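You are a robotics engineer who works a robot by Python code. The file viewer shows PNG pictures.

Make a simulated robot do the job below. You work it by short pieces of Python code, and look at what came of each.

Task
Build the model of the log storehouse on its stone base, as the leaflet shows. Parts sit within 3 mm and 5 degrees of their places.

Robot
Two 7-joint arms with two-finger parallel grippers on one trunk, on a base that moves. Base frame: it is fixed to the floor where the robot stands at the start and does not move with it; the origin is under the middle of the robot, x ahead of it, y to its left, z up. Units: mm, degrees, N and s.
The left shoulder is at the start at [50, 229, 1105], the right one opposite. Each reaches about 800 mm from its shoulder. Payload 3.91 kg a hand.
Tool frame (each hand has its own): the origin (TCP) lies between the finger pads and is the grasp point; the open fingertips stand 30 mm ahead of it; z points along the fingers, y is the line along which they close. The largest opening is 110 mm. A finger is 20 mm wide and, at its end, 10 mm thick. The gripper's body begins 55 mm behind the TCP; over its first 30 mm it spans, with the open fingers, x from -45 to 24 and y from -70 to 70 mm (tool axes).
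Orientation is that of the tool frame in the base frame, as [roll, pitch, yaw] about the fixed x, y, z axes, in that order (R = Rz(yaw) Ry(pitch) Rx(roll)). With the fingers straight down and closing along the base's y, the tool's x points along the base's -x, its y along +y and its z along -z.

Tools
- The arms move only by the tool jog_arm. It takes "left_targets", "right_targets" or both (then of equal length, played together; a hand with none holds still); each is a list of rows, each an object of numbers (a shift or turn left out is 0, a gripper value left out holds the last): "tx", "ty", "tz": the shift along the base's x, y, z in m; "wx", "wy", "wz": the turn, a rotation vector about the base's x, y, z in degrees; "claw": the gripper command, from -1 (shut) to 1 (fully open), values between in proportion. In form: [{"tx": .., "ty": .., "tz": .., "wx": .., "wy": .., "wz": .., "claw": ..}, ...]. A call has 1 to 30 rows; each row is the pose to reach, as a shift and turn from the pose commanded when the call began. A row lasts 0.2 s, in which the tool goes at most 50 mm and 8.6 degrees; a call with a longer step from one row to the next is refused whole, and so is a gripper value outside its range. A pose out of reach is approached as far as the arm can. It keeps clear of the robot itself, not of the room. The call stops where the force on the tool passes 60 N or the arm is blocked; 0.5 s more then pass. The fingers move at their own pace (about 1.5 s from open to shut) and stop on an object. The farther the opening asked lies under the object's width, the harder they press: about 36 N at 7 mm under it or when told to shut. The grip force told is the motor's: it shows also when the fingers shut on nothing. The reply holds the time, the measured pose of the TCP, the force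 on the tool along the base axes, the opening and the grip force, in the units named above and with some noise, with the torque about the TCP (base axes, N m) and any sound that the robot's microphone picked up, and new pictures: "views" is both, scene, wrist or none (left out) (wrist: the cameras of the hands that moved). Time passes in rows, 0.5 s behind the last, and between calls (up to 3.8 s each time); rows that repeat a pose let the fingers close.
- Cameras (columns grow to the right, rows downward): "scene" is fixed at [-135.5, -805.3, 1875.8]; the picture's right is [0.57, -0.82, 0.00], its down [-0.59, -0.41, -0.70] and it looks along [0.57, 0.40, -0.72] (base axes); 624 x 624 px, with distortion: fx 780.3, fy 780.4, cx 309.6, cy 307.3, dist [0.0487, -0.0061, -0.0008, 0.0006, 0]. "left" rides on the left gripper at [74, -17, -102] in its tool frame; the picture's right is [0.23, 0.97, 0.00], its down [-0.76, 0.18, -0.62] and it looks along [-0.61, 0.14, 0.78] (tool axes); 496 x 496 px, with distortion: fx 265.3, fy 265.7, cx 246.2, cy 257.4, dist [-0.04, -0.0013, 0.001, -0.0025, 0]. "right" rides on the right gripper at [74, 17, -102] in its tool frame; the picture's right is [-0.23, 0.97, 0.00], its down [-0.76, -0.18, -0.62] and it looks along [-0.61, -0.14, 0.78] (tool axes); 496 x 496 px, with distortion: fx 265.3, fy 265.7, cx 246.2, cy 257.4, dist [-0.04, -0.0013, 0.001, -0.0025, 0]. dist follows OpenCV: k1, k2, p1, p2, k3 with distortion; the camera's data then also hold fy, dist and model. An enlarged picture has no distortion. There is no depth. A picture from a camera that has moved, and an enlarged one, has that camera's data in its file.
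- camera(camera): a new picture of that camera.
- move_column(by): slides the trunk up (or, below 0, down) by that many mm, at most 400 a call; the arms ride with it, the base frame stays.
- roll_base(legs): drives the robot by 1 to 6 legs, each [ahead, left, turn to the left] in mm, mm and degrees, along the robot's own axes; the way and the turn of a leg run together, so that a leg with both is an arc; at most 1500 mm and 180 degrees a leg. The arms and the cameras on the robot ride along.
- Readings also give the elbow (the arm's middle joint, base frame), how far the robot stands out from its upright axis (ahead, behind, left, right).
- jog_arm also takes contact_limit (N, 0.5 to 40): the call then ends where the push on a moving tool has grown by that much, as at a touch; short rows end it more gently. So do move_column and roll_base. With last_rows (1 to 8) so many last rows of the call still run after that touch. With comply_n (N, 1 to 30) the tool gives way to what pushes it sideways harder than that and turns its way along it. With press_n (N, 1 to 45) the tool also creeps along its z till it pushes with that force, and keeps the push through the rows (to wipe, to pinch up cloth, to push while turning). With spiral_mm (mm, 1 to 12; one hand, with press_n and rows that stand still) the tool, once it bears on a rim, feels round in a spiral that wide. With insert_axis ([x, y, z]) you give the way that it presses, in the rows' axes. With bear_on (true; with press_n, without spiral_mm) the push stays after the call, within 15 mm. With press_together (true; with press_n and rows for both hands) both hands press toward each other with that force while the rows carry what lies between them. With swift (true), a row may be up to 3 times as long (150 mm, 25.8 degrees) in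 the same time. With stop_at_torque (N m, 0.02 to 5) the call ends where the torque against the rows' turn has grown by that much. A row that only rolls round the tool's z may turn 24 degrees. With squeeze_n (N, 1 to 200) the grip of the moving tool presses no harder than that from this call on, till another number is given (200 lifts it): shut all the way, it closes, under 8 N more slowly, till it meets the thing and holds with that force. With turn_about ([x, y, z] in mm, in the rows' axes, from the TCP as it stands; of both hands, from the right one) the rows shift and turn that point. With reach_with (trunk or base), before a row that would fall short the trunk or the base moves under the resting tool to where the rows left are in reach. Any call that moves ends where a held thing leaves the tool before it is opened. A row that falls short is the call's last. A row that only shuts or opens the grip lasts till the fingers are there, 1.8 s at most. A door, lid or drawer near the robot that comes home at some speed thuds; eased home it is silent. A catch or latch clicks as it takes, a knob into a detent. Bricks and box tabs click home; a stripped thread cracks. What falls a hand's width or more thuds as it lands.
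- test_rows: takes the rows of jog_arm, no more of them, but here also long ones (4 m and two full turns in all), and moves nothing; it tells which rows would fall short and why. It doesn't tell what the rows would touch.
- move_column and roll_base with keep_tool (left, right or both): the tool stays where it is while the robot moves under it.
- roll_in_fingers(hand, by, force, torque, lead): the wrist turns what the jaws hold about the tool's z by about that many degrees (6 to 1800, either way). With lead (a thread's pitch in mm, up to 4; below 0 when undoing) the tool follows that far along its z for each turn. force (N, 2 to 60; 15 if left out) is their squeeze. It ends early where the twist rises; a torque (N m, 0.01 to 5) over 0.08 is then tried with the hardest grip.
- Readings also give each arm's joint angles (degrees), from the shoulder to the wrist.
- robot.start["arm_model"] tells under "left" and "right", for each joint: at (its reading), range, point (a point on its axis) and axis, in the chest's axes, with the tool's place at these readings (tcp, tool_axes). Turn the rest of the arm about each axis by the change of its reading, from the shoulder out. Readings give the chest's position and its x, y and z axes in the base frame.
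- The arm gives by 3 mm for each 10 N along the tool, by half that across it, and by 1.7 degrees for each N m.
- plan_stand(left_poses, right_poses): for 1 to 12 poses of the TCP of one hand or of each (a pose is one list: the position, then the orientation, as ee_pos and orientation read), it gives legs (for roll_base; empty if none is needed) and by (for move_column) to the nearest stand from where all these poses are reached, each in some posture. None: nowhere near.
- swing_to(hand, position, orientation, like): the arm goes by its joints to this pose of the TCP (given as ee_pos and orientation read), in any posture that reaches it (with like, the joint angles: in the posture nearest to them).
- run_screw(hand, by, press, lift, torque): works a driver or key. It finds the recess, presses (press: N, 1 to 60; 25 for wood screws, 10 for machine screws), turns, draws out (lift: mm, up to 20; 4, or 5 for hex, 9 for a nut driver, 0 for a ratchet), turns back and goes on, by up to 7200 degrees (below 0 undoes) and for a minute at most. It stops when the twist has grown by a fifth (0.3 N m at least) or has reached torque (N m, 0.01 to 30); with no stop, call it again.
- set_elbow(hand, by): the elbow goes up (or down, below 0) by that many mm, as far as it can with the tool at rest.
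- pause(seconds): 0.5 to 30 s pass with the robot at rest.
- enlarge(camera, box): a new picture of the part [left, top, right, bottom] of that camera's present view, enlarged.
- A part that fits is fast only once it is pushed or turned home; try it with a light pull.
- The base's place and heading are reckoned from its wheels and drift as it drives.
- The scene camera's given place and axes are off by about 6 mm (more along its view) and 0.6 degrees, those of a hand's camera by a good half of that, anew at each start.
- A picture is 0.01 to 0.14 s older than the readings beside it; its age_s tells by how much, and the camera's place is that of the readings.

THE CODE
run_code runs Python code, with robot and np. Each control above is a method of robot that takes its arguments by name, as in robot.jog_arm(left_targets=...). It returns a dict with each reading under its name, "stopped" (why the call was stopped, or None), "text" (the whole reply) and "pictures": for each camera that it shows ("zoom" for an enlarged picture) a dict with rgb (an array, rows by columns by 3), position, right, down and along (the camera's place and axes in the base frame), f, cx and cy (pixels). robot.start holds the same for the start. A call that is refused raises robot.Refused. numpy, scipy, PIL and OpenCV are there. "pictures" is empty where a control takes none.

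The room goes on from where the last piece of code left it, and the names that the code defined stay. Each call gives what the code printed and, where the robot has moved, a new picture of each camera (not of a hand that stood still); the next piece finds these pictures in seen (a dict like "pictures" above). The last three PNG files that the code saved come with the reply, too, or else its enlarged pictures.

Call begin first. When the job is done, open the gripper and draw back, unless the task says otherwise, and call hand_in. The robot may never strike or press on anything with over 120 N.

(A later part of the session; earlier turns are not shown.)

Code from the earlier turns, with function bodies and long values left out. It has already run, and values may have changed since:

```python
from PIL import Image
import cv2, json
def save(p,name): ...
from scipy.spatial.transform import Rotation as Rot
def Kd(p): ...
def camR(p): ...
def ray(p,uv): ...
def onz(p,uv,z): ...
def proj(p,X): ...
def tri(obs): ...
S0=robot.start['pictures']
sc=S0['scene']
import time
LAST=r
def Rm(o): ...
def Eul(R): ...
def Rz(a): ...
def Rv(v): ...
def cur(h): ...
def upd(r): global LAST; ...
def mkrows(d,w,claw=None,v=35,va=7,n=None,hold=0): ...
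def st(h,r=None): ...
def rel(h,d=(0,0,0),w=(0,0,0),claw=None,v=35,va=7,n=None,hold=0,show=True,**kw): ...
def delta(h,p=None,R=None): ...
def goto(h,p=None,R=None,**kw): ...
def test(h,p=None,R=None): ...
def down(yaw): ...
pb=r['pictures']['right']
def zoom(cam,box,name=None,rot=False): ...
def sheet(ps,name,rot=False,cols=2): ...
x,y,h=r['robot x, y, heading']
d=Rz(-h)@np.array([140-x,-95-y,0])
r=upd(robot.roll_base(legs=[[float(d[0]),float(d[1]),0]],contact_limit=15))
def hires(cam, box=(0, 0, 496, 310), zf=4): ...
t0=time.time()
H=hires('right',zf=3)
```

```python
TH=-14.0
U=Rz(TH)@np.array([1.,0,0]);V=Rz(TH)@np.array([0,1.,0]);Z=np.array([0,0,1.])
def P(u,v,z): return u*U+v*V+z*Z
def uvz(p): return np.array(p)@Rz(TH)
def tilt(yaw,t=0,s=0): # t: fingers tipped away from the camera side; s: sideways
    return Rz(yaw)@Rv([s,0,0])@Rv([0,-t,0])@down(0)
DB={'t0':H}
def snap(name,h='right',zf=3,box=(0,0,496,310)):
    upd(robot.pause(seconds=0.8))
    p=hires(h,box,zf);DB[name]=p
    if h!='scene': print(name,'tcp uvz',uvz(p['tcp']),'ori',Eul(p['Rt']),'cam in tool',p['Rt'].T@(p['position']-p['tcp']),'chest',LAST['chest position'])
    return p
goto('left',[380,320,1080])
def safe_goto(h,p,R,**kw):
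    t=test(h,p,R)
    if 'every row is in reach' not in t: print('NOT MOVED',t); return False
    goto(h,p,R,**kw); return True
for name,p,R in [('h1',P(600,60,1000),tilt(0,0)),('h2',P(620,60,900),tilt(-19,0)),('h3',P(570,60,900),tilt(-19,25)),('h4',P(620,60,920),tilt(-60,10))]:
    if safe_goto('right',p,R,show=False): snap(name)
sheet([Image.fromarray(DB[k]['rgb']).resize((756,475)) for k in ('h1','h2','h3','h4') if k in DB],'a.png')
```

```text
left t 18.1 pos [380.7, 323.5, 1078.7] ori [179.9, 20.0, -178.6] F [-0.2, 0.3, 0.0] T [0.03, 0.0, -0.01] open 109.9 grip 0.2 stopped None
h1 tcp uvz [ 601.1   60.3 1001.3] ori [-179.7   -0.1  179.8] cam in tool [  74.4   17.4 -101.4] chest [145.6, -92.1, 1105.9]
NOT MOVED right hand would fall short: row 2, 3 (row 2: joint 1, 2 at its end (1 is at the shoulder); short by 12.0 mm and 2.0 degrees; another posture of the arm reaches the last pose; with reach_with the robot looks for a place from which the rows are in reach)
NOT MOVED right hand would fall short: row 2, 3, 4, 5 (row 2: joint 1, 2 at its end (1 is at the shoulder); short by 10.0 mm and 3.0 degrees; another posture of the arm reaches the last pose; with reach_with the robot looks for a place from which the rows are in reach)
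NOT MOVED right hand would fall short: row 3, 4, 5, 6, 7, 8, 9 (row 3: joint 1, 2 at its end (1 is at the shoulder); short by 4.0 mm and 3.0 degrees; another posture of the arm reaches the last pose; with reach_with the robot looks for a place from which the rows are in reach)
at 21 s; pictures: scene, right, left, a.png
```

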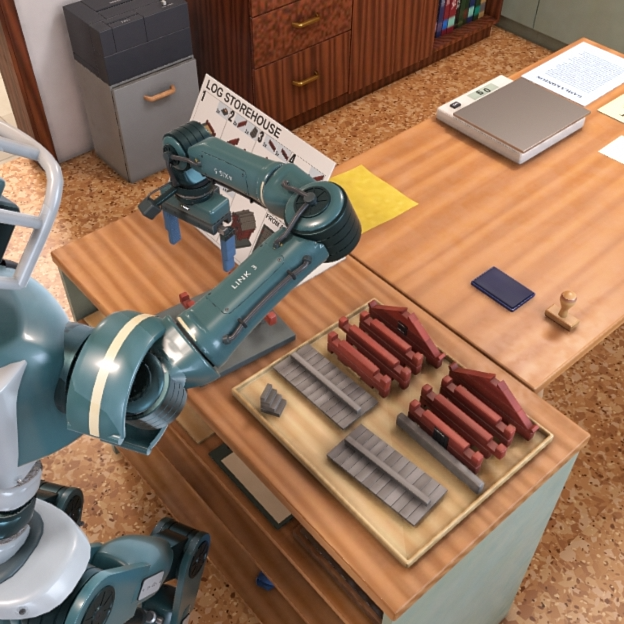

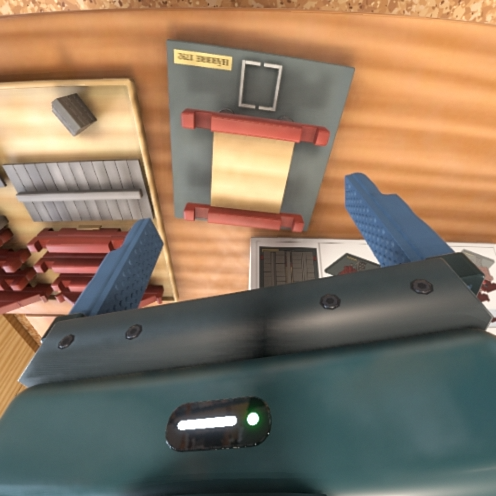

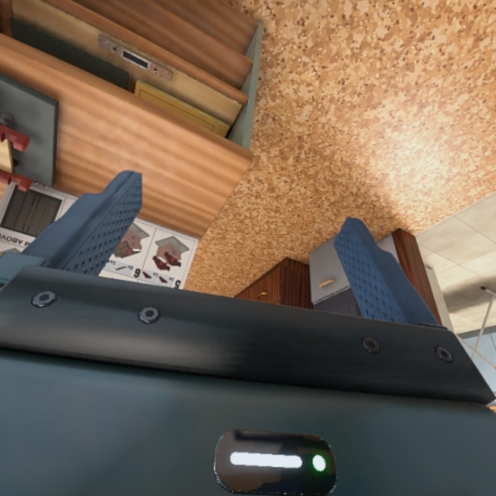

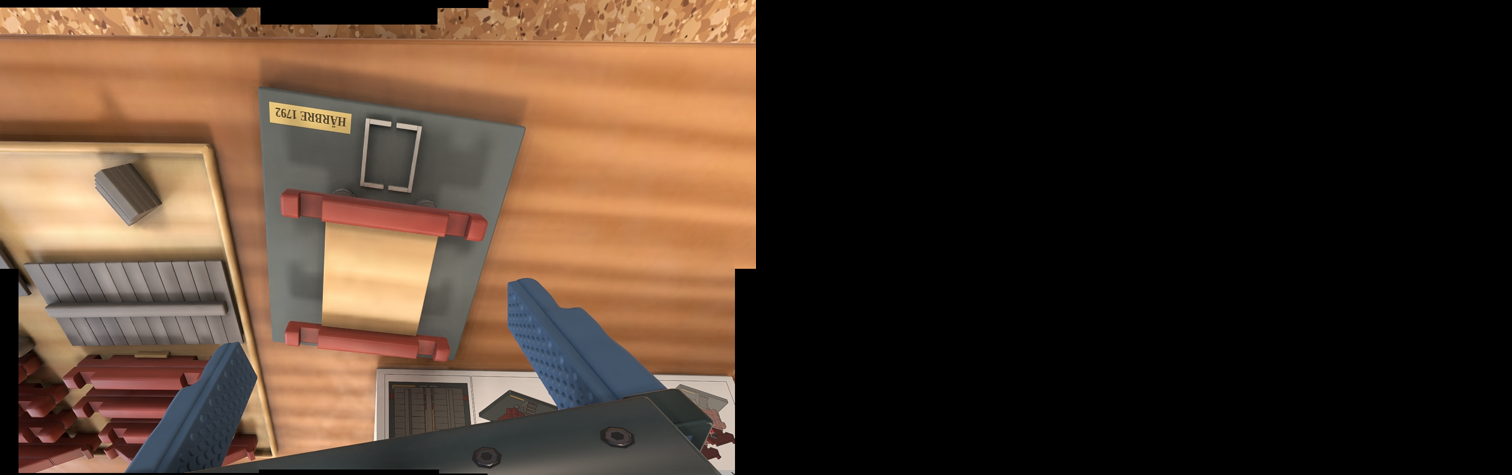

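```python
st('right');print(LAST['right_joint angles'],LAST['right_elbow'])
AM=robot.start['arm_model']
def fk(h,q,full=False):
    m=AM[h];R=np.eye(3);t=np.zeros(3);pts=[]
    for i in range(7):
        a=np.array(m['axis'][i]);a=a/np.linalg.norm(a);p=np.array(m['point'][i]);pts.append(R@p+t)
        Ri=Rv(a*(q[i]-m['at'][i]));t=t+R@(p-Ri@p);R=R@Ri
    C=np.array(LAST['chest axes']).T;c=np.array(LAST['chest position'])
    p=C@(R@np.array(m['tcp'])+t)+c;Rt=C@R@np.array(m['tool_axes']).T
    if full: return p,Rt,[C@x+c for x in pts]
    return p,Rt
p,R,pts=fk('right',LAST['right_joint angles'],True);print(p,Eul(R),pts[3])
from scipy.optimize import least_squares
def ik(h,p,R,q0,wq=0.01):
    rg=np.array(AM[h]['range']);q0=np.clip(q0,rg[:,0]+1,rg[:,1]-1)
    def f(q):
        a,b=fk(h,q);return np.r_[a-p,5*Rot.from_matrix(b@R.T).as_rotvec(degrees=True),wq*(q-q0)]
    s=least_squares(f,q0,bounds=(rg[:,0],rg[:,1]));return s.x,np.linalg.norm(s.fun[:6])
for nm,p,R in [('house',P(633,73,830),down(-19)),('house',P(633,73,960),down(-19)),('houseF',P(580,73,830),down(-109)),('houseB',P(690,73,880),down(-109)),('gableR',P(855,-400,810),down(-104)),('gableL',P(855,-180,810),down(-104)),('panelR',P(600,-400,790),down(-104)),('stairs',P(565,-140,790),down(-104))]:
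    for q0 in ([60,30,-60,100,-70,80,0],[60,30,60,100,70,80,0],[20,90,0,100,-70,80,0]):
        q,e=ik('right',p,R,np.array(q0,float));print(nm,q,round(e,1),fk('right',q,True)[2][3])
```

```text
right t 21.2 pos [597.8, -86.9, 1001.3] ori [-179.7, -0.1, 179.8] F [0.7, 0.8, -0.3] T [0.03, -0.01, 0.0] open 110.2 grip 0.0 stopped None
[-62.2, 146.9, 70.9, 103.3, -68.1, 82.3, -98.8] [533.2, -377.9, 1224.4]
[ 597.6  -86.4 1002.2] [-179.8   -0.1  179.8] [ 533.  -377.5 1226. ]
house [  74.6   33.2  -84.8   95.4 -103.2   87.9  -82.8] 0.0 [ 551.2 -371.6 1035.6]
house [110.5 -23.  147.   82.1  64.1  59.3 172. ] 108.4 [ 492.6 -113.7 1191.8]
house [  59.1   29.4  -63.8   95.4 -116.   101.2  -87.6] 0.0 [ 530.1 -360.9  970.4]
house [ 84.1  32.5 -74.2  97.1 -93.5 103.1 -81.3] 0.0 [ 559.9 -366.6 1083.4]
house [ 51.9 -23.   28.   87.2 136.9 115.  172. ] 170.1 [ 455.  -123.2  941.4]
house [  71.8   27.7  -57.3   97.1 -104.5  115.   -83.3] 0.0 [ 554.6 -346.  1027.8]
houseF [  68.4   31.9  -79.5  104.6 -107.9   93.3   15.8] 0.0 [ 544.4 -367.7 1008.8]
houseF [113.9 -23.  147.  133.8 123.5  62.6 172. ] 232.7 [ 487.2 -115.3 1208.2]
houseF [  51.6   26.2  -58.4  104.6 -121.4  108.1    8.9] 0.0 [ 512.8 -350.3  936.5]
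houseB [  77.1   32.1  -77.3   85.3 -101.4   94.7   -3.3] 0.0 [ 555.6 -365.6 1049.3]
houseB [118.2 -23.  147.  123.  126.6  51.  172. ] 238.9 [ 479.3 -117.6 1228. ]
houseB [  63.    26.7  -55.2   85.3 -117.   107.8   -7.9] 0.0 [ 540.7 -345.1  986.8]
gableR [ 60.9  70.8 -67.9  49.8 -93.5  79.8 -82.3] 0.0 [ 441.7 -542.9 1054.4]
gableR [114.7  28.6 137.8  90.8  90.   28.2 172. ] 127.7 [ 540.3 -382.5 1203.5]
gableR [  43.8   65.6  -34.    49.8 -111.2   88.   -84.1] 0.0 [ 438.8 -534.4 1017.6]
gableL [  68.8   54.1  -73.9   61.3 -100.1   83.   -53.7] 0.0 [ 503.5 -476.2 1039.9]
gableL [113.6   4.6 147.  101.  112.   25.5 172. ] 144.4 [ 545.3 -251.1 1213.8]
gableL [  54.6   48.8  -44.9   61.3 -117.7   93.1  -57.1] 0.0 [ 496.4 -461.8  993.2]
panelR [ 47.9 113.  -88.3 117.5 -93.1  49.6 -53.8] 0.0 [ 267.  -600.6 1175.4]
panelR [ 93.4   9.2 117.1 117.5 100.4  64.  172. ] 0.0 [ 567.6 -277.4 1114.9]
panelR [ 11.9 116.7 -65.3 117.5 -83.5  33.8 -54.5] 0.0 [ 321.1 -576.4 1228.1]
stairs [  47.6   72.7  -72.4  131.6 -114.5   80.8   -0.9] 0.0 [ 421.1 -552.8 1036. ]
stairs [111.5 -20.5 147.  138.3 123.6  48.5 172. ] 61.3 [ 498.7 -125.  1198.2]
stairs [  16.6   64.5  -36.6  131.6 -120.    93.4   -7.3] 0.0 [ 389.  -545.7  972.1]
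at 21 s; pictures: none, as the robot has not moved
```

```python
safe_goto('right',P(620,-300,1030),down(-14))
print(LAST['right_joint angles'],LAST['right_elbow'])
p=P(640,-300,1030);R=down(-14)
q,e=ik('right',p,R,np.array([70,70,-70,100,-80,85,-120.]));print(q,e,fk('right',q,True)[2][3])
r=upd(robot.swing_to(hand='right',position=p.tolist(),orientation=Eul(R).tolist(),like=q.tolist()));st('right');print(LAST['right_joint angles'],LAST['right_elbow'])
print(test('right',P(620,60,900),tilt(-19,0)))
```

```text
right t 24.1 pos [528.3, -443.3, 1027.4] ori [179.6, 0.2, 166.6] F [0.4, -0.1, -0.7] T [0.02, 0.02, -0.05] open 110.2 grip 0.1 stopped None
[-58.8, 78.6, 86.3, 123.0, -79.7, 115.2, -126.0] [310.2, -603.9, 1082.2]
[  79.5   99.8  -58.   118.5  -77.7  108.  -128.5] 0.0009595168639471133 [ 311.  -603.2 1123.4]
right t 29.0 pos [549.5, -445.6, 1029.1] ori [-180.0, 0.1, 166.1] F [1.1, -0.1, -0.1] T [0.02, -0.01, 0.01] open 110.2 grip 0.0 stopped None
[-44.6, 79.3, 68.5, 120.3, -84.9, 114.0, -127.6] [322.8, -603.0, 1098.9]
right hand would fall short: row 11 (row 11: joint 1, 2 at its end (1 is at the shoulder); short by 23.0 mm and 0.0 degrees; another posture of the arm reaches the last pose; with reach_with the robot looks for a place from which the rows are in reach)
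at 29 s; pictures: scene, right
```

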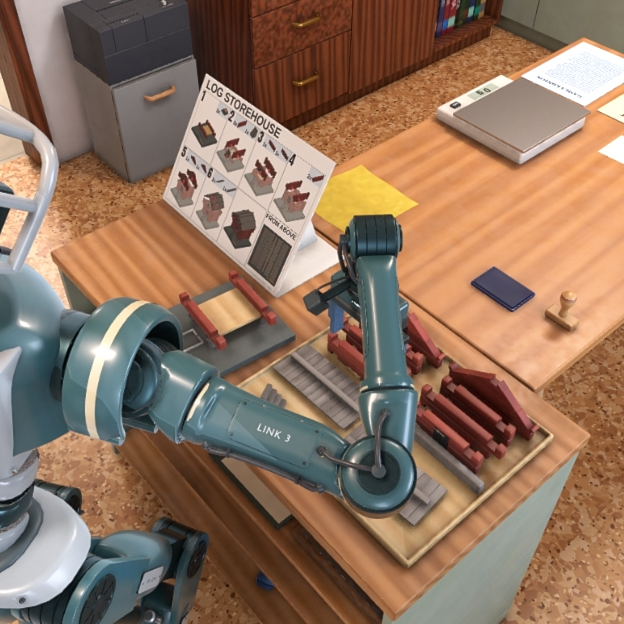

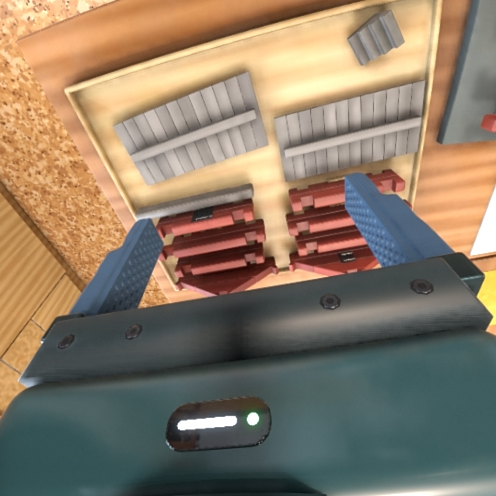

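```python
q0=np.array(LAST['right_joint angles'])
p=P(620,-150,1000);R=down(-14)
q,e=ik('right',p,R,np.array([80,50,-70,100,-85,100,-100.]));print(q,e)
for s in np.linspace(0,1,9):
    a,b,pts=fk('right',q0+(q-q0)*s,True);print(uvz(a),Eul(b),uvz(pts[3]))
r=robot.set_elbow(hand='right',by=-80);upd(r);st('right');print(LAST['right_joint angles'],LAST['right_elbow'])
```

```text
[ 81.   75.7 -67.2 125.6 -83.6 102.7 -99.6] 0.0011258715117186732
[ 639.5 -299.6 1029.8] [-179.9    0.2  166.1] [ 457.  -504.1 1096.1]
[ 638.7 -278.4 1017.1] [177.6  -1.  165.5] [ 466.7 -497.5 1084.2]
[ 637.4 -254.4 1007.6] [175.7  -2.  165.6] [ 479.  -488.9 1075.6]
[ 635.3 -229.5 1001.3] [174.5  -2.7 166.2] [ 493.1 -478.9 1071.4]
[ 632.3 -205.4  998. ] [174.1  -3.  166.9] [ 508.  -468.2 1072. ]
[ 628.6 -184.1  996.9] [174.5  -2.9 167.5] [ 522.5 -457.6 1077.8]
[ 624.9 -167.1  997.2] [175.7  -2.4 167.7] [ 535.3 -448.  1088.5]
[ 621.8 -155.5  998.4] [177.6  -1.4 167.3] [ 545.3 -440.2 1103.6]
[ 620. -150. 1000.] [-180.   -0.  166.] [ 551.6 -434.8 1122.1]
right t 29.7 pos [549.5, -445.7, 1028.9] ori [-180.0, 0.1, 166.0] F [-0.5, -0.2, -0.7] T [-0.03, -0.02, 0.04] open 110.2 grip 0.1 stopped None
[-38.6, 78.6, 63.0, 120.4, -85.8, 115.1, -127.4] [323.2, -601.4, 1090.7]
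at 30 s; pictures: scene
```

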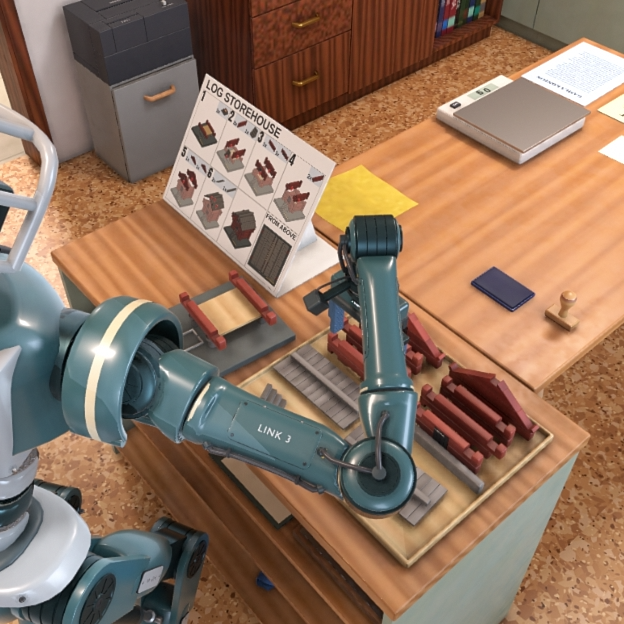

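```python
p=P(600,-60,970);R=down(-14)
q,e=ik('right',p,R,np.array([70,45,-65,100,-85,100,-100.]));print(q,e,fk('right',q,True)[2][3])
r=upd(robot.swing_to(hand='right',position=p.tolist(),orientation=Eul(R).tolist(),like=q.tolist()));st('right');print(LAST['right_joint angles'],LAST['right_elbow'])
print(test('right',P(620,60,900),tilt(-19,0)))
```

```text
[ 72.8  56.5 -64.1 123.3 -91.7 104.6 -85.4] 0.000988019771931222 [ 500.6 -486.7 1084.8]
right t 33.8 pos [569.0, -203.1, 970.1] ori [179.8, -0.1, 166.0] F [0.1, -0.9, -0.5] T [0.03, -0.01, -0.03] open 110.2 grip 0.0 stopped None
[71.3, 56.1, -61.8, 123.0, -91.9, 105.8, -85.6] [498.9, -486.2, 1078.9]
every row is in reach
at 34 s; pictures: scene, right
```

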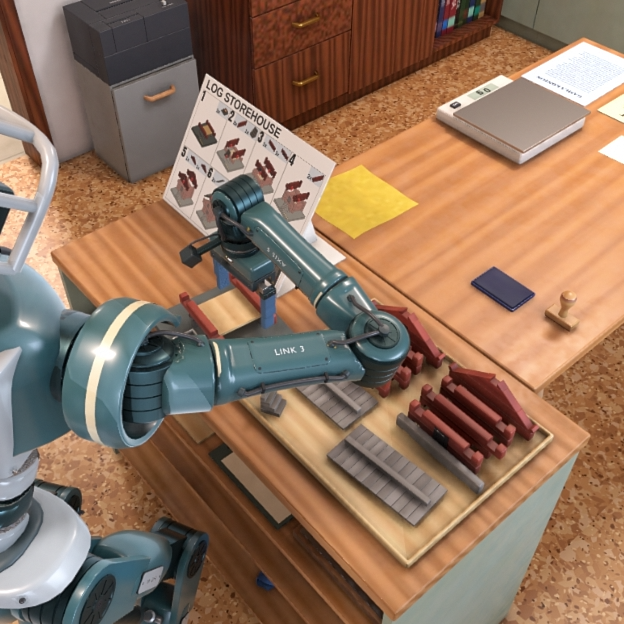

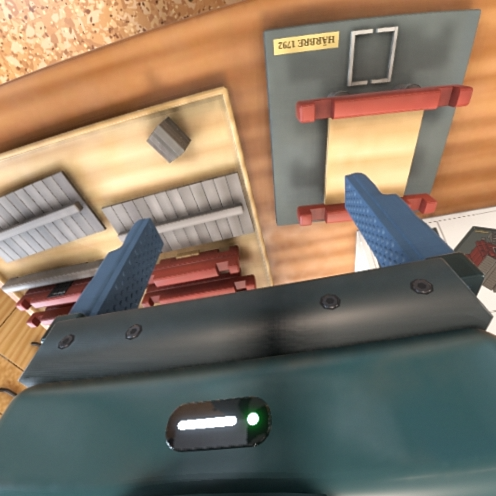

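```python
snap('h0')
for name,p,R in [('h2',P(610,60,900),tilt(-19,0)),('h3',P(570,60,900),tilt(-19,25)),('h4',P(610,60,920),tilt(-60,10)),('h5',P(610,40,920),tilt(-109,0)),('h6',P(610,90,900),tilt(-109,20)),('h7',P(590,60,940),tilt(-150,0)),('h8',P(560,60,940),tilt(-195,-10))]:
    if safe_goto('right',p,R,show=False): snap(name);print(LAST['right_joint angles'],LAST['right_elbow'])
sheet([Image.fromarray(DB[k]['rgb']).resize((756,475)) for k in ('h0','h2','h3','h4','h5','h6','h7','h8') if k in DB],'a.png')
```

```text
h0 tcp uvz [601.3 -59.5 970.1] ori [179.8  -0.2 166. ] cam in tool [  75.6   16.  -100.5] chest [144.9, -92.6, 1128.6]
h2 tcp uvz [607.8  59.1 899.4] ori [-179.8    0.1  161.3] cam in tool [  73.5   15.1 -101.3] chest [144.5, -92.1, 1131.1]
[72.0, 35.2, -74.9, 104.4, -103.2, 98.0, -78.7] [549.8, -381.7, 1054.5]
h3 tcp uvz [570.1  59.1 900.4] ori [179.6  24.9 160.7] cam in tool [  74.7   17.6 -101.8] chest [145.2, -91.5, 1129.1]
[81.0, 28.8, -91.9, 119.4, -120.6, 102.8, -55.7] [561.1, -346.3, 1082.4]
h4 tcp uvz [611.6  60.6 919.7] ori [-179.8   10.3  120. ] cam in tool [  74.6   17.5 -100.6] chest [145.2, -91.5, 1129.5]
[85.2, 31.0, -88.0, 102.9, -99.4, 99.3, -32.4] [557.7, -355.8, 1105.9]
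h5 tcp uvz [610.7  39.  920. ] ori [-179.9    0.1   70.9] cam in tool [  73.1   15.2 -101.6] chest [145.2, -91.6, 1129.5]
[80.3, 39.7, -81.5, 107.6, -96.3, 94.5, 12.3] [548.1, -401.4, 1089.4]
h6 tcp uvz [609.   92.9 899.5] ori [-179.8   19.8   70.8] cam in tool [  74.4   16.7 -100.5] chest [145.5, -92.6, 1128.9]
[83.5, 18.0, -90.0, 82.1, -92.4, 106.7, 10.0] [567.3, -287.9, 1093.1]
h7 tcp uvz [590.2  59.3 943.5] ori [179.7   0.   30.2] cam in tool [  72.4   17.3 -100.3] chest [145.5, -92.6, 1128.9]
[83.3, 35.5, -81.3, 107.8, -94.0, 96.5, 57.7] [554.2, -381.9, 1101.5]
h8 tcp uvz [560.3  60.6 937.3] ori [179.9  -9.9 -14.9] cam in tool [  73.5   18.2 -102.1] chest [145.5, -92.6, 1128.9]
[82.2, 32.5, -82.3, 116.7, -103.5, 100.2, 113.5] [558.0, -367.3, 1098.0]
at 51 s; pictures: scene, right, a.png
```

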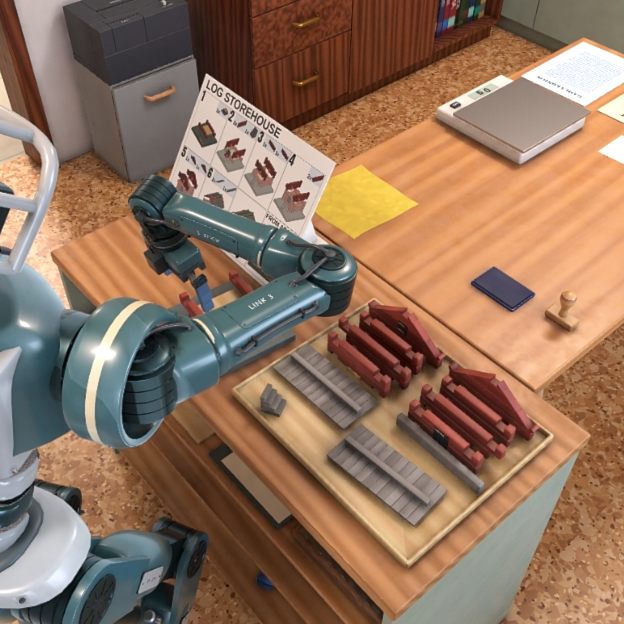

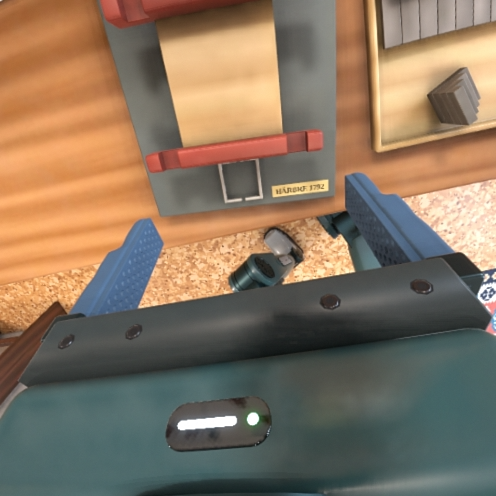

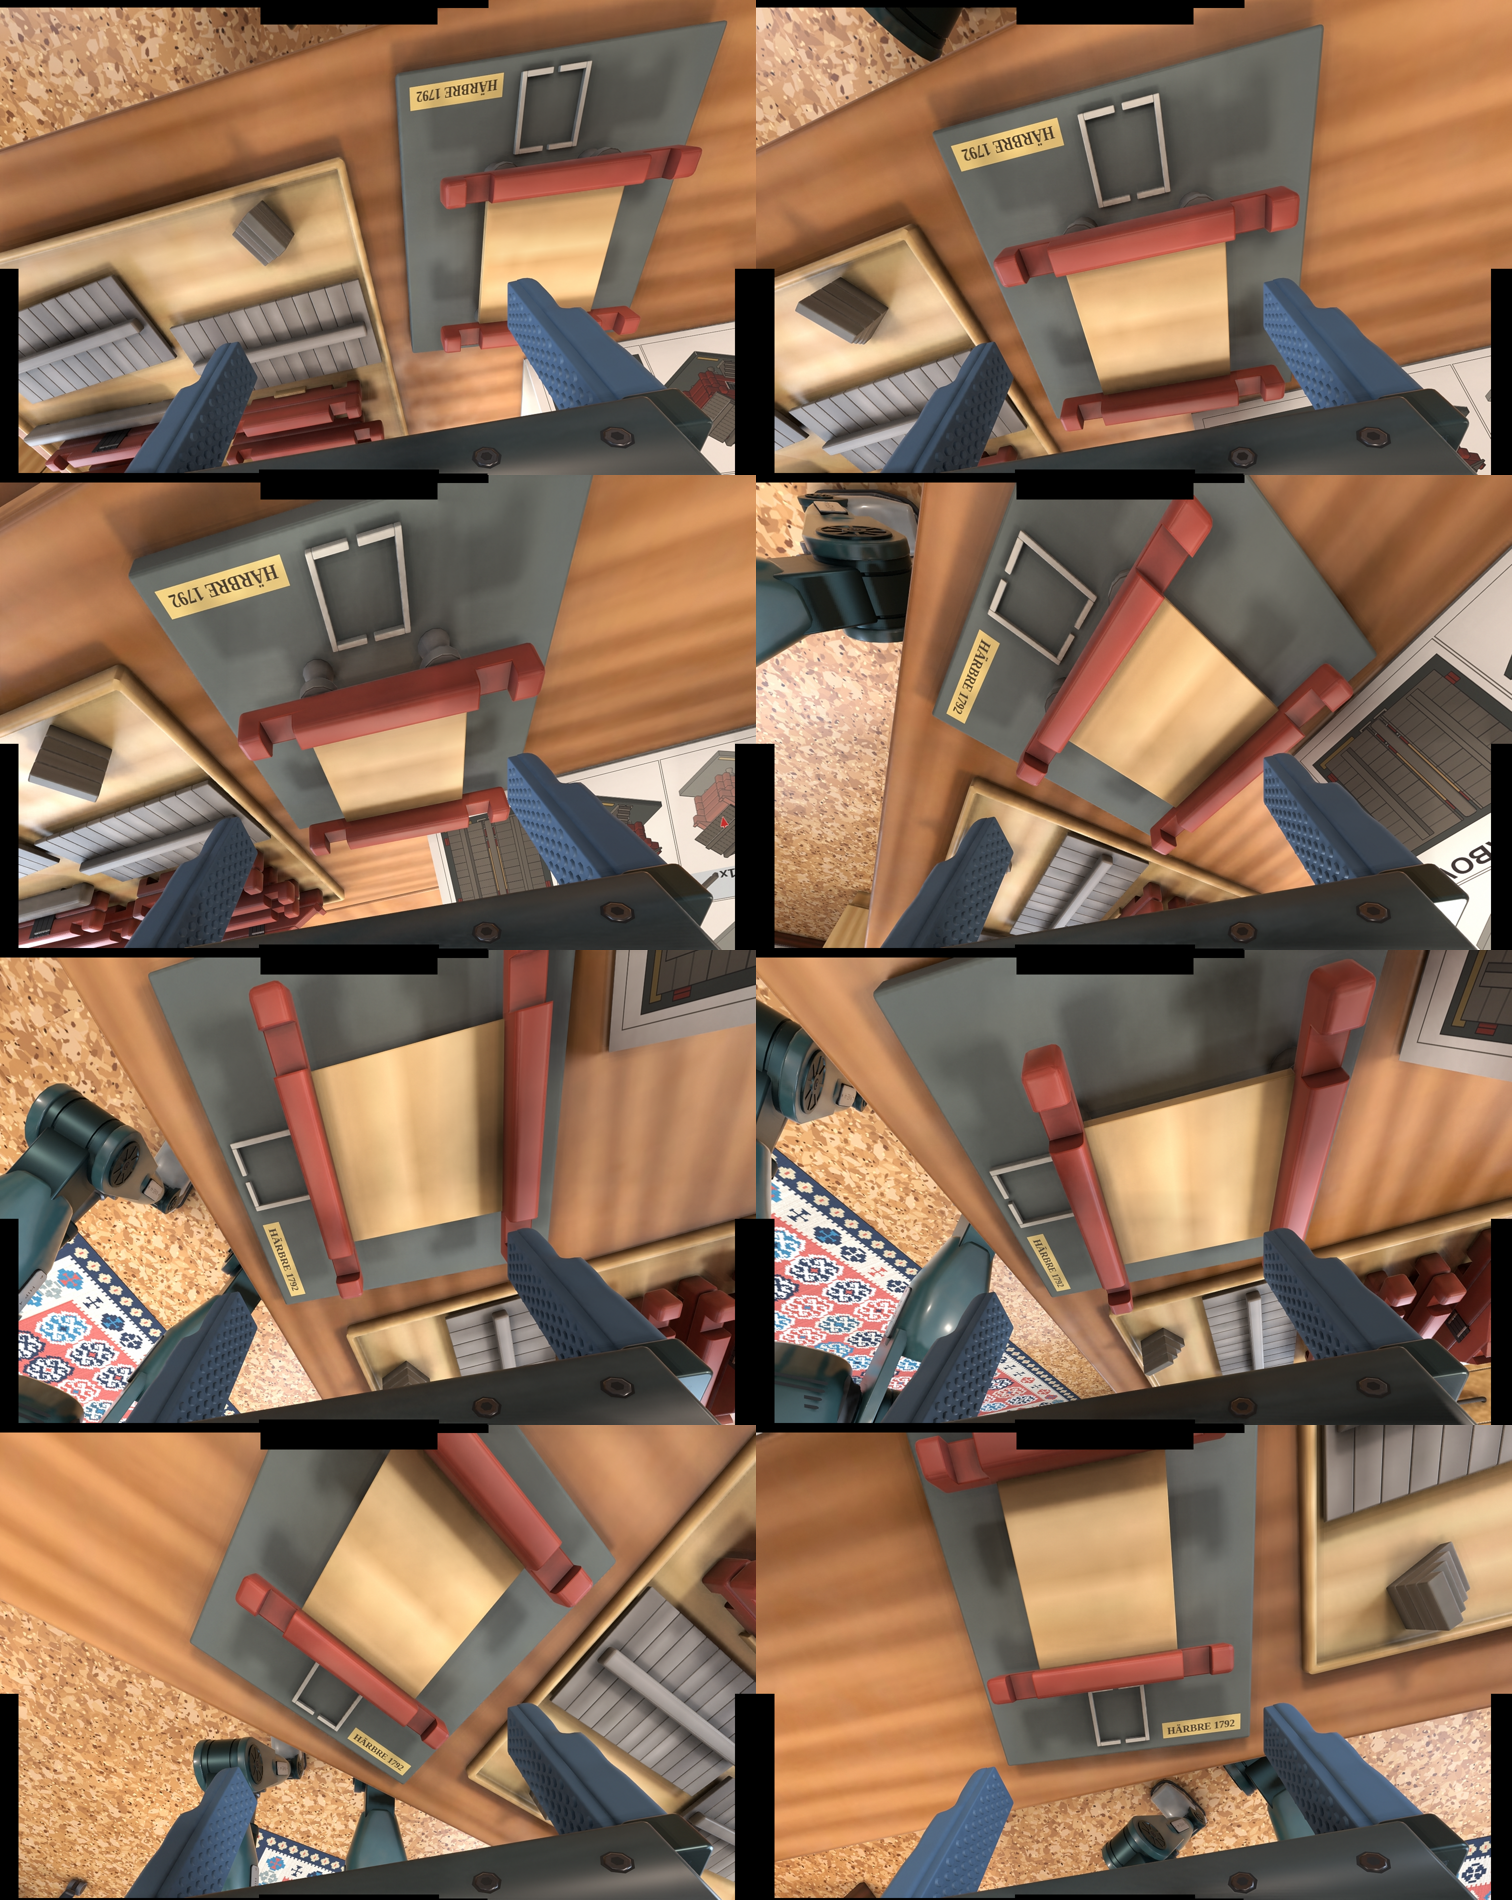

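```python
OFF={'h0':(0,0),'h2':(756,0),'h3':(0,475),'h4':(756,475),'h5':(0,950),'h6':(756,950),'h7':(0,1425),'h8':(756,1425)}
def sh(k,x,y): return (DB[k],((x-OFF[k][0])*2+.5,(y-OFF[k][1])*2+.5))
pts={'lab_fr':[sh('h0',409,87),sh('h2',951,150),sh('h3',155,591),sh('h8',1240,1729)],
'lab_fl':[sh('h0',504,73),sh('h2',1057,118),sh('h3',280,555),sh('h8',1164,1738)],
'lab_bl':[sh('h0',502,97),sh('h2',1064,150),sh('h3',290,586),sh('h8',1162,1723)],
'lab_br':[sh('h0',410,111),sh('h2',962,179),sh('h3',171,619),sh('h8',1240,1713)],
'floor_bl':[sh('h2',1230,371),sh('h5',504,1019),sh('h6',1291,1068)],
'floor_br':[sh('h2',1101,392),sh('h5',502,1212),sh('h7',519,1576)],
'floor_fl':[sh('h5',313,1071),sh('h6',1085,1127),sh('h7',309,1598)],
'floor_fr':[sh('h5',360,1241),sh('h6',1129,1264),sh('h7',419,1693)],
'base_fl':[sh('h0',726,21),sh('h2',1322,25),sh('h5',149,974),sh('h7',191,1641)],
'base_fr':[sh('h0',397,75),sh('h2',934,132),sh('h5',287,1303),sh('h8',1249,1735)],
}
X={}
for k,o in pts.items():
    X[k],e=tri(o);print(k,X[k],e)
for a,b in [('base_fr','base_fl'),('lab_fr','lab_fl'),('floor_fr','floor_fl'),('floor_br','floor_bl'),('floor_fr','floor_br')]:
    d=X[b]-X[a];print(a,b,np.linalg.norm(d).round(1),np.degrees(np.arctan2(d[1],d[0])).round(1))
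save(DB['h3'],'a.png');save(DB['h6'],'b.png')
```

```text
lab_fr [ 503.9 -141.9  763.3] [2.1, 1.2, 0.7, 0.4]
lab_fl [524.5 -85.4 763.6] [1.5, 0.5, 1.1, 1.2]
lab_bl [536.2 -89.8 763.9] [2.1, 1.2, 0.6, 0.6]
lab_br [ 515.7 -146.5  763.8] [2.4, 2.3, 0.2, 0.5]
floor_bl [699.9 -67.2 791.7] [0.6, 0.8, 0.4]
floor_br [ 666.1 -151.5  795.7] [0.6, 2.3, 1.8]
floor_fl [614.5 -37.  793.6] [2.4, 1.9, 4.2]
floor_fr [ 585.3 -121.2  796.4] [0.6, 0.1, 0.7]
base_fl [561.7  41.5 758.7] [0.9, 0.6, 0.3, 1.0]
base_fr [ 493.7 -146.4  758.6] [1.1, 0.5, 0.6, 1.5]
base_fr base_fl 199.8 70.1
lab_fr lab_fl 60.1 70.0
floor_fr floor_fl 89.1 70.8
floor_br floor_bl 91.0 68.2
floor_fr floor_br 86.3 -20.6
at 51 s; pictures: a.png, b.png
```

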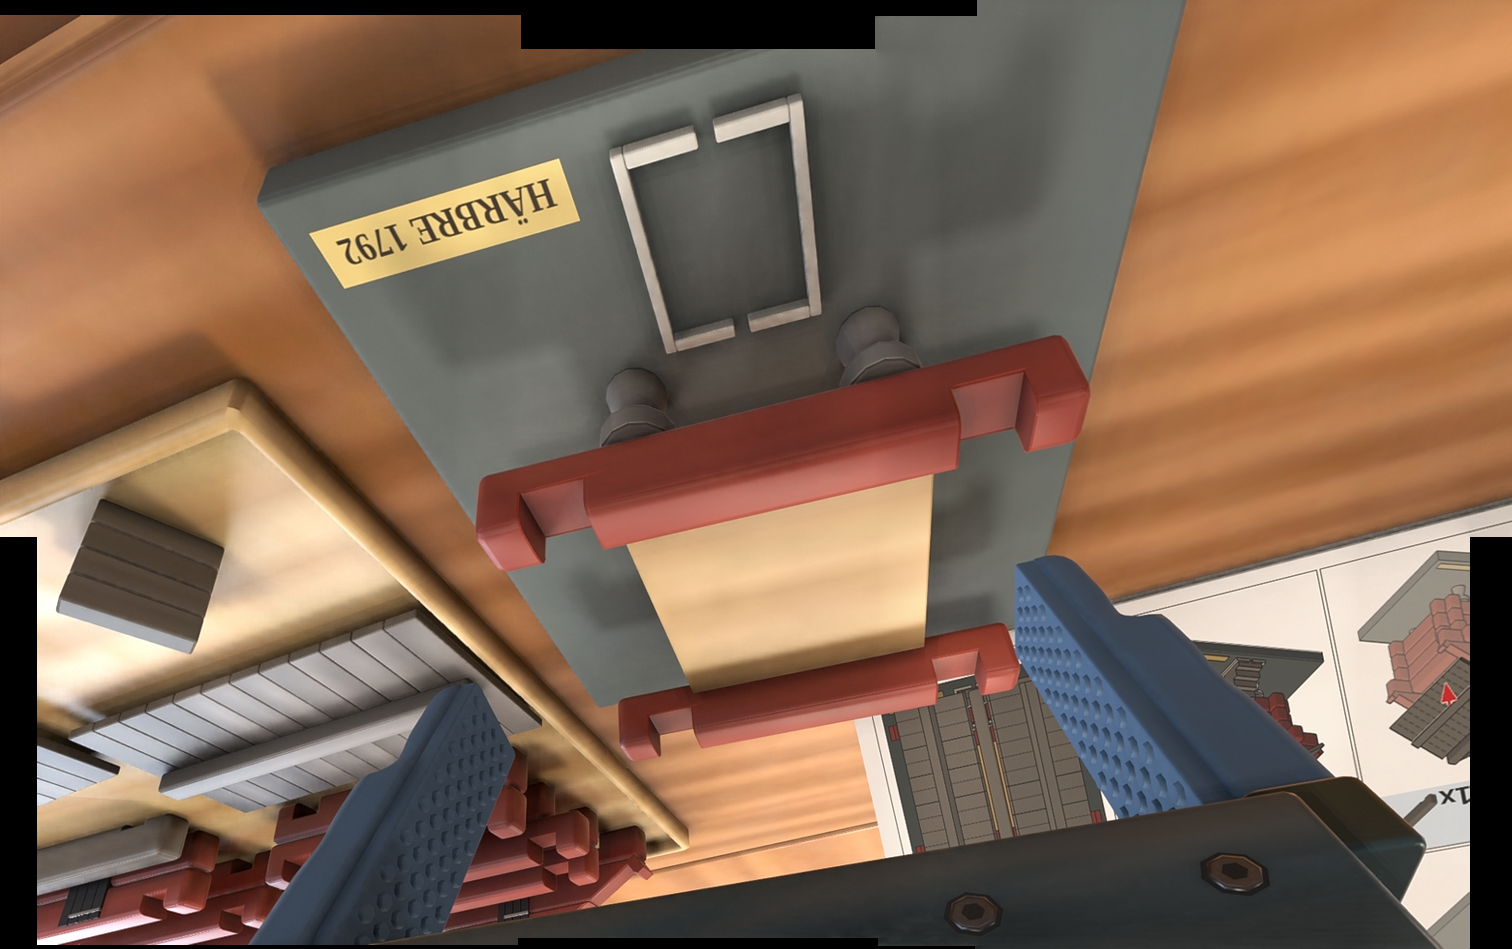

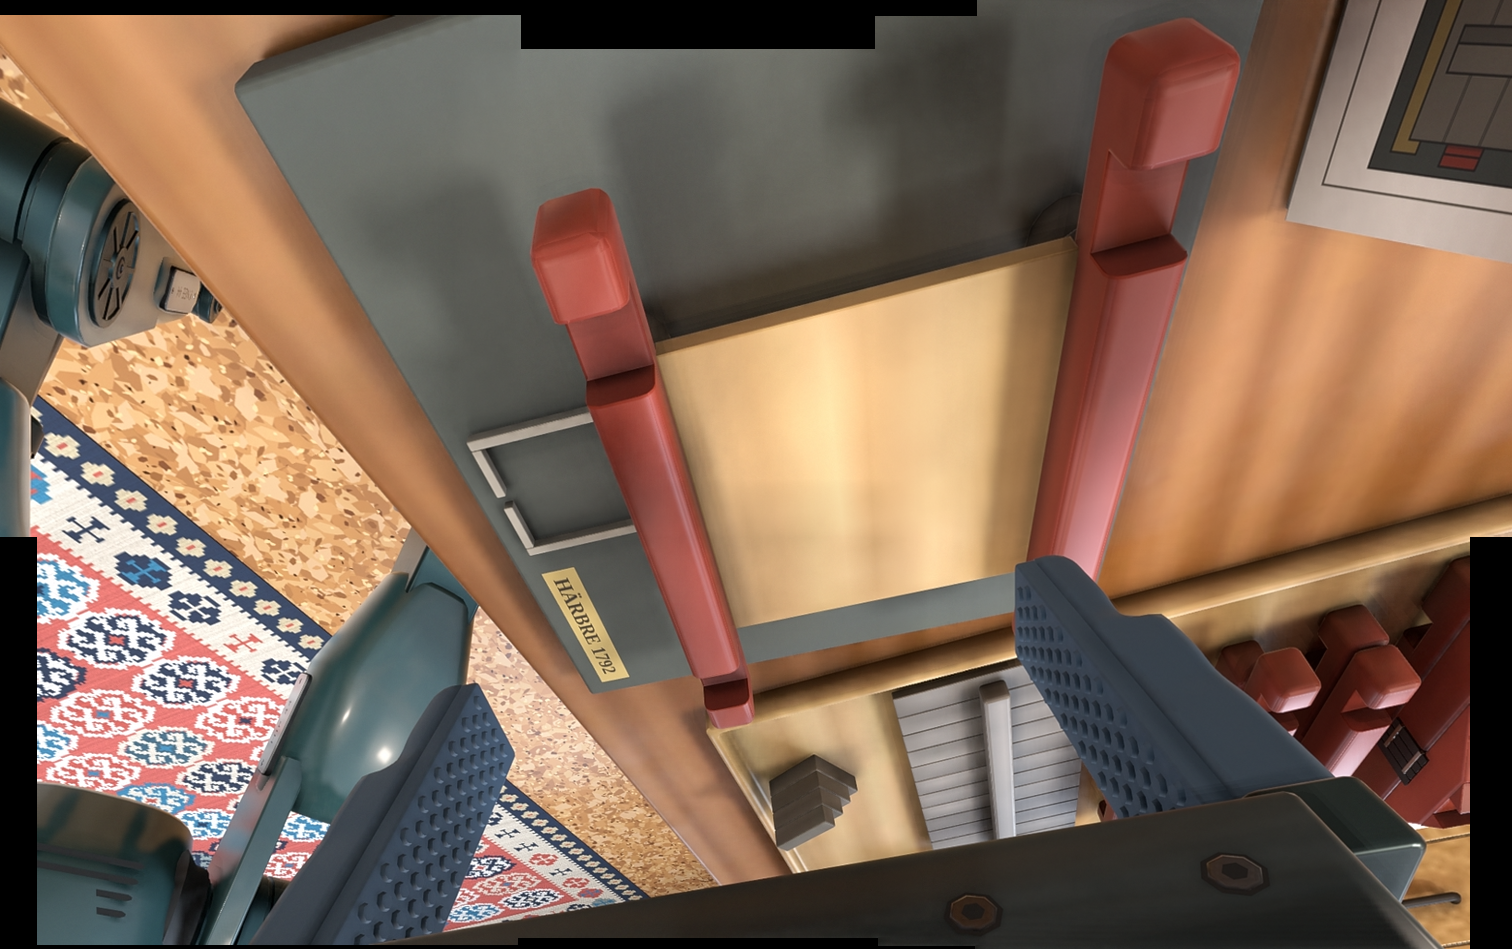

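```python
from scipy.ndimage import map_coordinates, gaussian_filter1d
from matplotlib.path import Path as _P
```

```text
Traceback (most recent call last):
  File "code19", line 3, in <module>
    from matplotlib.path import Path as _P
ModuleNotFoundError: No module named 'matplotlib'
at 51 s; pictures: none, as the robot has not moved
```

```python
src=r'''
from scipy.ndimage import map_coordinates, gaussian_filter1d
class Prism:
    # polygon (y,z) counter-clockwise, extruded along x. rs: radius of side edges (<0: unused), rv: radius of cross edges
    def __init__(s,poly,x0,x1,rs=0,rv=0,R=np.eye(3),t=np.zeros(3),w=1.0):
        s.poly=np.array(poly,float);n=len(s.poly);s.x0,s.x1=x0,x1
        s.rs=np.broadcast_to(np.array(rs,float),(n,));s.rv=np.broadcast_to(np.array(rv,float),(n,));s.R=R;s.t=np.array(t,float);s.w=w
    def edges(s):
        p=s.poly;q=np.roll(p,-1,0);n=len(p);d=q-p;d=d/np.linalg.norm(d,axis=1)[:,None]
        N=np.c_[np.zeros(n),d[:,1],-d[:,0]];Np=np.roll(N,1,0);dp=np.roll(d,1,0)
        conc=(dp[:,0]*d[:,1]-dp[:,1]*d[:,0])<0
        f=lambda x,a:np.c_[np.full(n,x),a];ex=np.tile([1.,0,0],(n,1))
        rv=np.maximum(s.rv,0);rs=np.maximum(s.rs,0);m=np.maximum(rs,np.roll(rs,1))
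        a=p+d*rv[:,None]*.9;b=q-d*np.roll(rv,-1)[:,None]*.9
        A=np.r_[f(s.x0,a),f(s.x1,a),f(s.x0,p)+ex*m[:,None]*.9];B=np.r_[f(s.x0,b),f(s.x1,b),f(s.x1,p)-ex*m[:,None]*.9]
        n1=np.r_[-ex,ex,Np];n2=np.r_[N,N,N];r=np.r_[s.rs,s.rs,s.rv];c=np.r_[np.zeros(2*n,bool),conc]
        return A@s.R.T+s.t,B@s.R.T+s.t,n1@s.R.T,n2@s.R.T,r,c,np.full(3*n,s.w)
    def hit(s,O,D,tmin,tmax):
        o=(O-s.t)@s.R;d=D@s.R;p=s.poly;q=np.roll(p,-1,0);H=np.zeros(len(O),bool)
        with np.errstate(all='ignore'):
            for x in (s.x0,s.x1):
                t=(x-o[:,0])/d[:,0];y=o[:,1]+t*d[:,1];z=o[:,2]+t*d[:,2]
                cr=((p[None,:,1]>z[:,None])!=(q[None,:,1]>z[:,None]))&(y[:,None]<(q[:,0]-p[:,0])*(z[:,None]-p[:,1])/(q[:,1]-p[:,1])+p[:,0])
                H|=(cr.sum(1)%2==1)&(t>tmin)&(t<tmax)
            e=q-p;den=d[:,1:2]*e[:,1]-d[:,2:3]*e[:,0];wy=p[:,0]-o[:,1:2];wz=p[:,1]-o[:,2:3]
            t=(wy*e[:,1]-wz*e[:,0])/den;u=(wy*d[:,2:3]-wz*d[:,1:2])/den;x=o[:,0:1]+t*d[:,0:1]
            H|=((u>=0)&(u<=1)&(x>s.x0)&(x<s.x1)&(t>tmin[:,None])&(t<tmax[:,None])).any(1)
        return H
def box(x0,x1,y0,y1,z0,z1,r=0,R=np.eye(3),t=np.zeros(3),w=1.0):
    return Prism([(y0,z0),(y1,z0),(y1,z1),(y0,z1)],x0,x1,r,r,R,t,w)
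def alledges(M):
    E=[m.edges() for m in M];return [np.concatenate([e[i] for e in E]) for i in range(7)]
def nrm(a): return a/np.maximum(np.linalg.norm(a,axis=-1,keepdims=True),1e-9)
def seen_lines(E,C):
    A,B,n1,n2,r,c,w=E;rr=np.maximum(r,0)[:,None]
    off=-rr*(n1+n2)/np.maximum(1+(n1*n2).sum(1),.2)[:,None];A0=A+off;B0=B+off
    e=nrm(B-A);v=C-A0;v=v-e*(v*e).sum(1)[:,None];L=np.linalg.norm(v,axis=1)[:,None];v=v/L
    s=np.cross(e,v);s=s*np.sign((s*(n1+n2)).sum(1))[:,None];k=rr/L;n=v*k+s*np.sqrt(np.maximum(1-k*k,0))
    f1=((C-A)*n1).sum(1)>0;f2=((C-A)*n2).sum(1)>0
    ok=np.where(r>0.8,f1!=f2,np.where(c,f1&f2,f1|f2))&(r>=0)
    return A0+rr*n,B0+rr*n,ok
def pj(cam,X):
    R,C,f,cx,cy=cam;x=(X-C)@R.T;return np.c_[cx+f*x[:,0]/x[:,2],cy+f*x[:,1]/x[:,2]],x[:,2]
def samples(M,cam,p,ds=2.5,occ=(),useocc=True):
    E=alledges(M);A,B,ok=seen_lines(E,cam[1]);idx=[];S=[]
    for i in np.where(ok&(E[6]>0))[0]:
        L=np.linalg.norm(B[i]-A[i]);n=int(min(25,max(2,L/ds)))
        if L<1.5: continue
        idx+=[i]*n;S+=list((np.arange(n)+.5)/n*.86+.07)
    idx=np.array(idx,int);S=np.array(S)
    X=A[idx]+(B[idx]-A[idx])*S[:,None];uv,z=pj(cam,X);h,w=p['rgb'].shape[:2]
    k=(z>10)&(uv[:,0]>8)&(uv[:,0]<w-8)&(uv[:,1]>8)&(uv[:,1]<h-8);idx,X,uv=idx[k],X[k],uv[k]
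    D=cam[1]-X;L=np.linalg.norm(D,axis=1);D=D/L[:,None];k=np.ones(len(X),bool)
    for m in list(M)+list(occ): k&=~m.hit(X,D,np.maximum(E[4][idx],0)*1.6+.7,L)
    k&=~badmask(p)[uv[:,1].astype(int),uv[:,0].astype(int)]
    idx,X,uv=idx[k],X[k],uv[k]
    tg=nrm(pj(cam,X+nrm(B[idx]-A[idx])*.5)[0]-uv)
    return idx,X,uv,tg,E[6][idx]
def badmask(p):
    if 'bad' not in p:
        im=p['rgb'].astype(int);m=(im.sum(2)==0)
        hsv=cv2.cvtColor(cv2.GaussianBlur(p['rgb'],(5,5),0),cv2.COLOR_RGB2HSV)
        m|=cv2.morphologyEx(((hsv[...,0]>100)&(hsv[...,0]<118)&(hsv[...,1]>75)).astype(np.uint8),cv2.MORPH_OPEN,np.ones((5,5),np.uint8))>0
        if p.get('cam') in ('left','right'):
            yy,xx=np.mgrid[:m.shape[0],:m.shape[1]];x=(xx-p['cx'])/p['f'];y=(yy-p['cy'])/p['f']
            if p['cam']=='right': m|=(y>0.125-0.165*x)
            else: m|=(y>0.16+0.165*x)
        p['bad']=cv2.dilate(m.astype(np.uint8),np.ones((11,11),np.uint8))>0
    return p['bad']
def snapedges(p,uv,tg,rng):
    if 'lab' not in p: p['lab']=cv2.cvtColor(p['rgb'],cv2.COLOR_RGB2LAB).astype(np.float16)
    lab=p['lab'].astype(np.float32)
    n=np.c_[-tg[:,1],tg[:,0]];s=np.arange(-rng-3,rng+3.01,.5);a=np.arange(-3,3.1,1.5)
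    G=uv[:,None,None,:]+s[None,:,None,None]*n[:,None,None,:]+a[None,None,:,None]*tg[:,None,None,:]
    g=0
    for c,wc in enumerate((1,1.5,1.5)):
        v=map_coordinates(lab[...,c],[G[...,1],G[...,0]],order=1,mode='nearest').mean(2)
        g=g+(wc*gaussian_filter1d(v,1.8,axis=1,order=1)*2)**2
    g=np.sqrt(g);pk=np.zeros_like(g,bool);pk[:,1:-1]=(g[:,1:-1]>=g[:,:-2])&(g[:,1:-1]>g[:,2:]);pk[:,:6]=False;pk[:,-6:]=False
    sc=np.where(pk,np.sqrt(g)*np.exp(-.5*(s/(rng*.9))**2),0);j=sc.argmax(1).clip(1,len(s)-2);i=np.arange(len(j))
    den=g[i,j-1]-2*g[i,j]+g[i,j+1];o=s[j]+.5*np.clip(.5*(g[i,j-1]-g[i,j+1])/np.where(den<0,den,-1),-1,1)
    return uv+o[:,None]*n,(sc[i,j]>0)&(g[i,j]>1.8),g[i,j]
def fit(model,views,camf,par,free,rngs=(14,9,6,4,3),prior=None,occ=(),verbose=True,ds=2.5):
    par=dict(par);prior=prior or {};p0=dict(par)
    for rng in rngs:
        M=model(par);obs=[]
        for k in views:
            p=DB[k];cam=camf(k,par);idx,X,uv,tg,w=samples(M,cam,p,ds,occ)
            if len(idx)==0: continue
            m,ok,g=snapedges(p,uv,tg,rng)
            obs.append((k,idx[ok],np.c_[(m[ok,0]-cam[3])/cam[2],(m[ok,1]-cam[4])/cam[2],np.ones(ok.sum())],w[ok]*np.minimum(1,np.sqrt(g[ok]/8))))
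        def res(x,split=False):
            q=dict(par);q.update(zip(free,x));E=alledges(model(q));out=[]
            for k,idx,d,w in obs:
                cam=camf(k,q);A,B,_=seen_lines(E,cam[1]);n=np.cross(A-cam[1],B-cam[1])@cam[0].T;n=n[idx]
                e=(n*d).sum(1)/np.linalg.norm(n[:,:2],axis=1)*cam[2]
                if split: out.append(e);continue
                c=max(.7,rng/5);out.append(w*np.sign(e)*c*np.sqrt(np.log1p((e/c)**2)))
            if split: return out
            out.append(np.array([(q[k]-(v[0] if isinstance(v,tuple) else p0[k]))/(v[1] if isinstance(v,tuple) else v) for k,v in prior.items() if k in free]))
            out.append((x-np.array([par[k] for k in free]))*.05)
            return np.concatenate(out)
        x=np.array([par[k] for k in free],float)
        for it in range(4):
            r=res(x);J=np.array([(res(x+1e-3*e)-r)/1e-3 for e in np.eye(len(x))]).T
            dx=np.linalg.lstsq(J,-r,rcond=None)[0]
            for a in (1,.5,.2,0):
                if (res(x+a*dx)**2).sum()<=(r**2).sum(): break
            x=x+a*dx
        e=res(x,True);par.update(zip(free,x))
    sd=np.sqrt(np.diag(np.linalg.inv(J.T@J)));par['_sd']=dict(zip(free,sd))
    if verbose: print('fit',{o[0]:(len(a),round(float(np.median(np.abs(a))),2)) for o,a in zip(obs,e) if len(a)})
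    return par
def overlay(M,k,cam,pad=40,size=760,occ=()):
    p=DB[k];idx,X,uv,tg,w=samples(M,cam,p,1.0,occ)
    if len(uv)==0: return Image.fromarray(p['rgb']).resize((size,int(size*p['rgb'].shape[0]/p['rgb'].shape[1])))
    lo=np.maximum(uv.min(0)-pad,0).astype(int);hi=np.minimum(uv.max(0)+pad,p['rgb'].shape[1::-1]).astype(int)
    s=size/max(hi-lo);im=cv2.resize(p['rgb'][lo[1]:hi[1],lo[0]:hi[0]],None,fx=s,fy=s,interpolation=cv2.INTER_CUBIC)
    for a in (uv-lo+.5)*s-.5: cv2.circle(im,(int(a[0]*16),int(a[1]*16)),14,(0,255,255),-1,cv2.LINE_AA,4)
    return Image.fromarray(im)
def show(par,keys=None): print({k:round(float(v),2) for k,v in par.items() if (keys is None or k in keys) and k[0]!='_'})
def logprism(L,s,nw,t,h,dt,db,r,R,T,w=1.0,re=None):
    re=r if re is None else re
    poly=[(-L/2,0)];rs=[];rv=[re]
    def add(pt,r_side,r_v): poly.append(pt);rs.append(r_side);rv.append(r_v)
    if db>0:
        for c in (-s/2,s/2):
            add((c-nw/2,0),r,0);add((c-nw/2,db),0,0);add((c+nw/2,db),0,0);add((c+nw/2,0),0,0)
    add((L/2,0),r,re);add((L/2,h),re,re)
    for c in (s/2,-s/2):
        add((c+nw/2,h),r,0);add((c+nw/2,h-dt),0,0);add((c-nw/2,h-dt),0,0);add((c-nw/2,h),0,0)
    add((-L/2,h),r,re);rs.append(re)
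    return Prism(poly,-t/2,t/2,rs,rv,R,T,w)
'''
open('fitlib.py','w').write(src);exec(src)
def cam0(k,q=None):
    p=DB[k];return camR(p),np.array(p['position']),p['f'],p['cx'],p['cy']
def basemodel(q):
    R=Rz(q['yaw']);T=np.array([q['x'],q['y'],q['z']])   # z: top of the stone
    M=[box(q['b0'],q['b1'],-q['bw'],q['bw'],-q['bh'],0,q['br'],R,T)]
    M.append(Prism([(q['ly0'],-1),(q['ly1'],-1),(q['ly1'],q['lz']),(q['ly0'],q['lz'])],q['lx0'],q['lx1'],[-1,-1,0,-1],[-1,-1,0,0],R,T))
    M.append(Prism([(-q['fw'],q['fz']-4),(q['fw'],q['fz']-4),(q['fw'],q['fz']),(-q['fw'],q['fz'])],-q['sa']/2+q['t']/2,q['sa']/2-q['t']/2,[-1,-1,0,-1],[-1,-1,0,0],R,T))
    for sg in (-1,1): M.append(logprism(q['L'],q['sb'],q['nw'],q['t'],q['sz1']-q['sz0'],q['dt'],0,q['r'],R,T+R@np.array([sg*q['sa']/2,0,q['sz0']]),re=q['re']))
    return M
B=dict(x=641.5,y=-94.2,z=761,yaw=-20,b0=-121,b1=75,bw=100,bh=12,br=1.5,ly0=-92,ly1=-32,lx0=-113,lx1=-100.5,lz=.3,fw=45,fz=34,sa=106,t=16,L=152,sb=110,nw=20,sz0=28,sz1=48,dt=10,r=4,re=3)
sheet([overlay(basemodel(B),k,cam0(k)) for k in ('h2','h3','h5','h6')],'a.png')
```

```text
at 51 s; pictures: a.png
```

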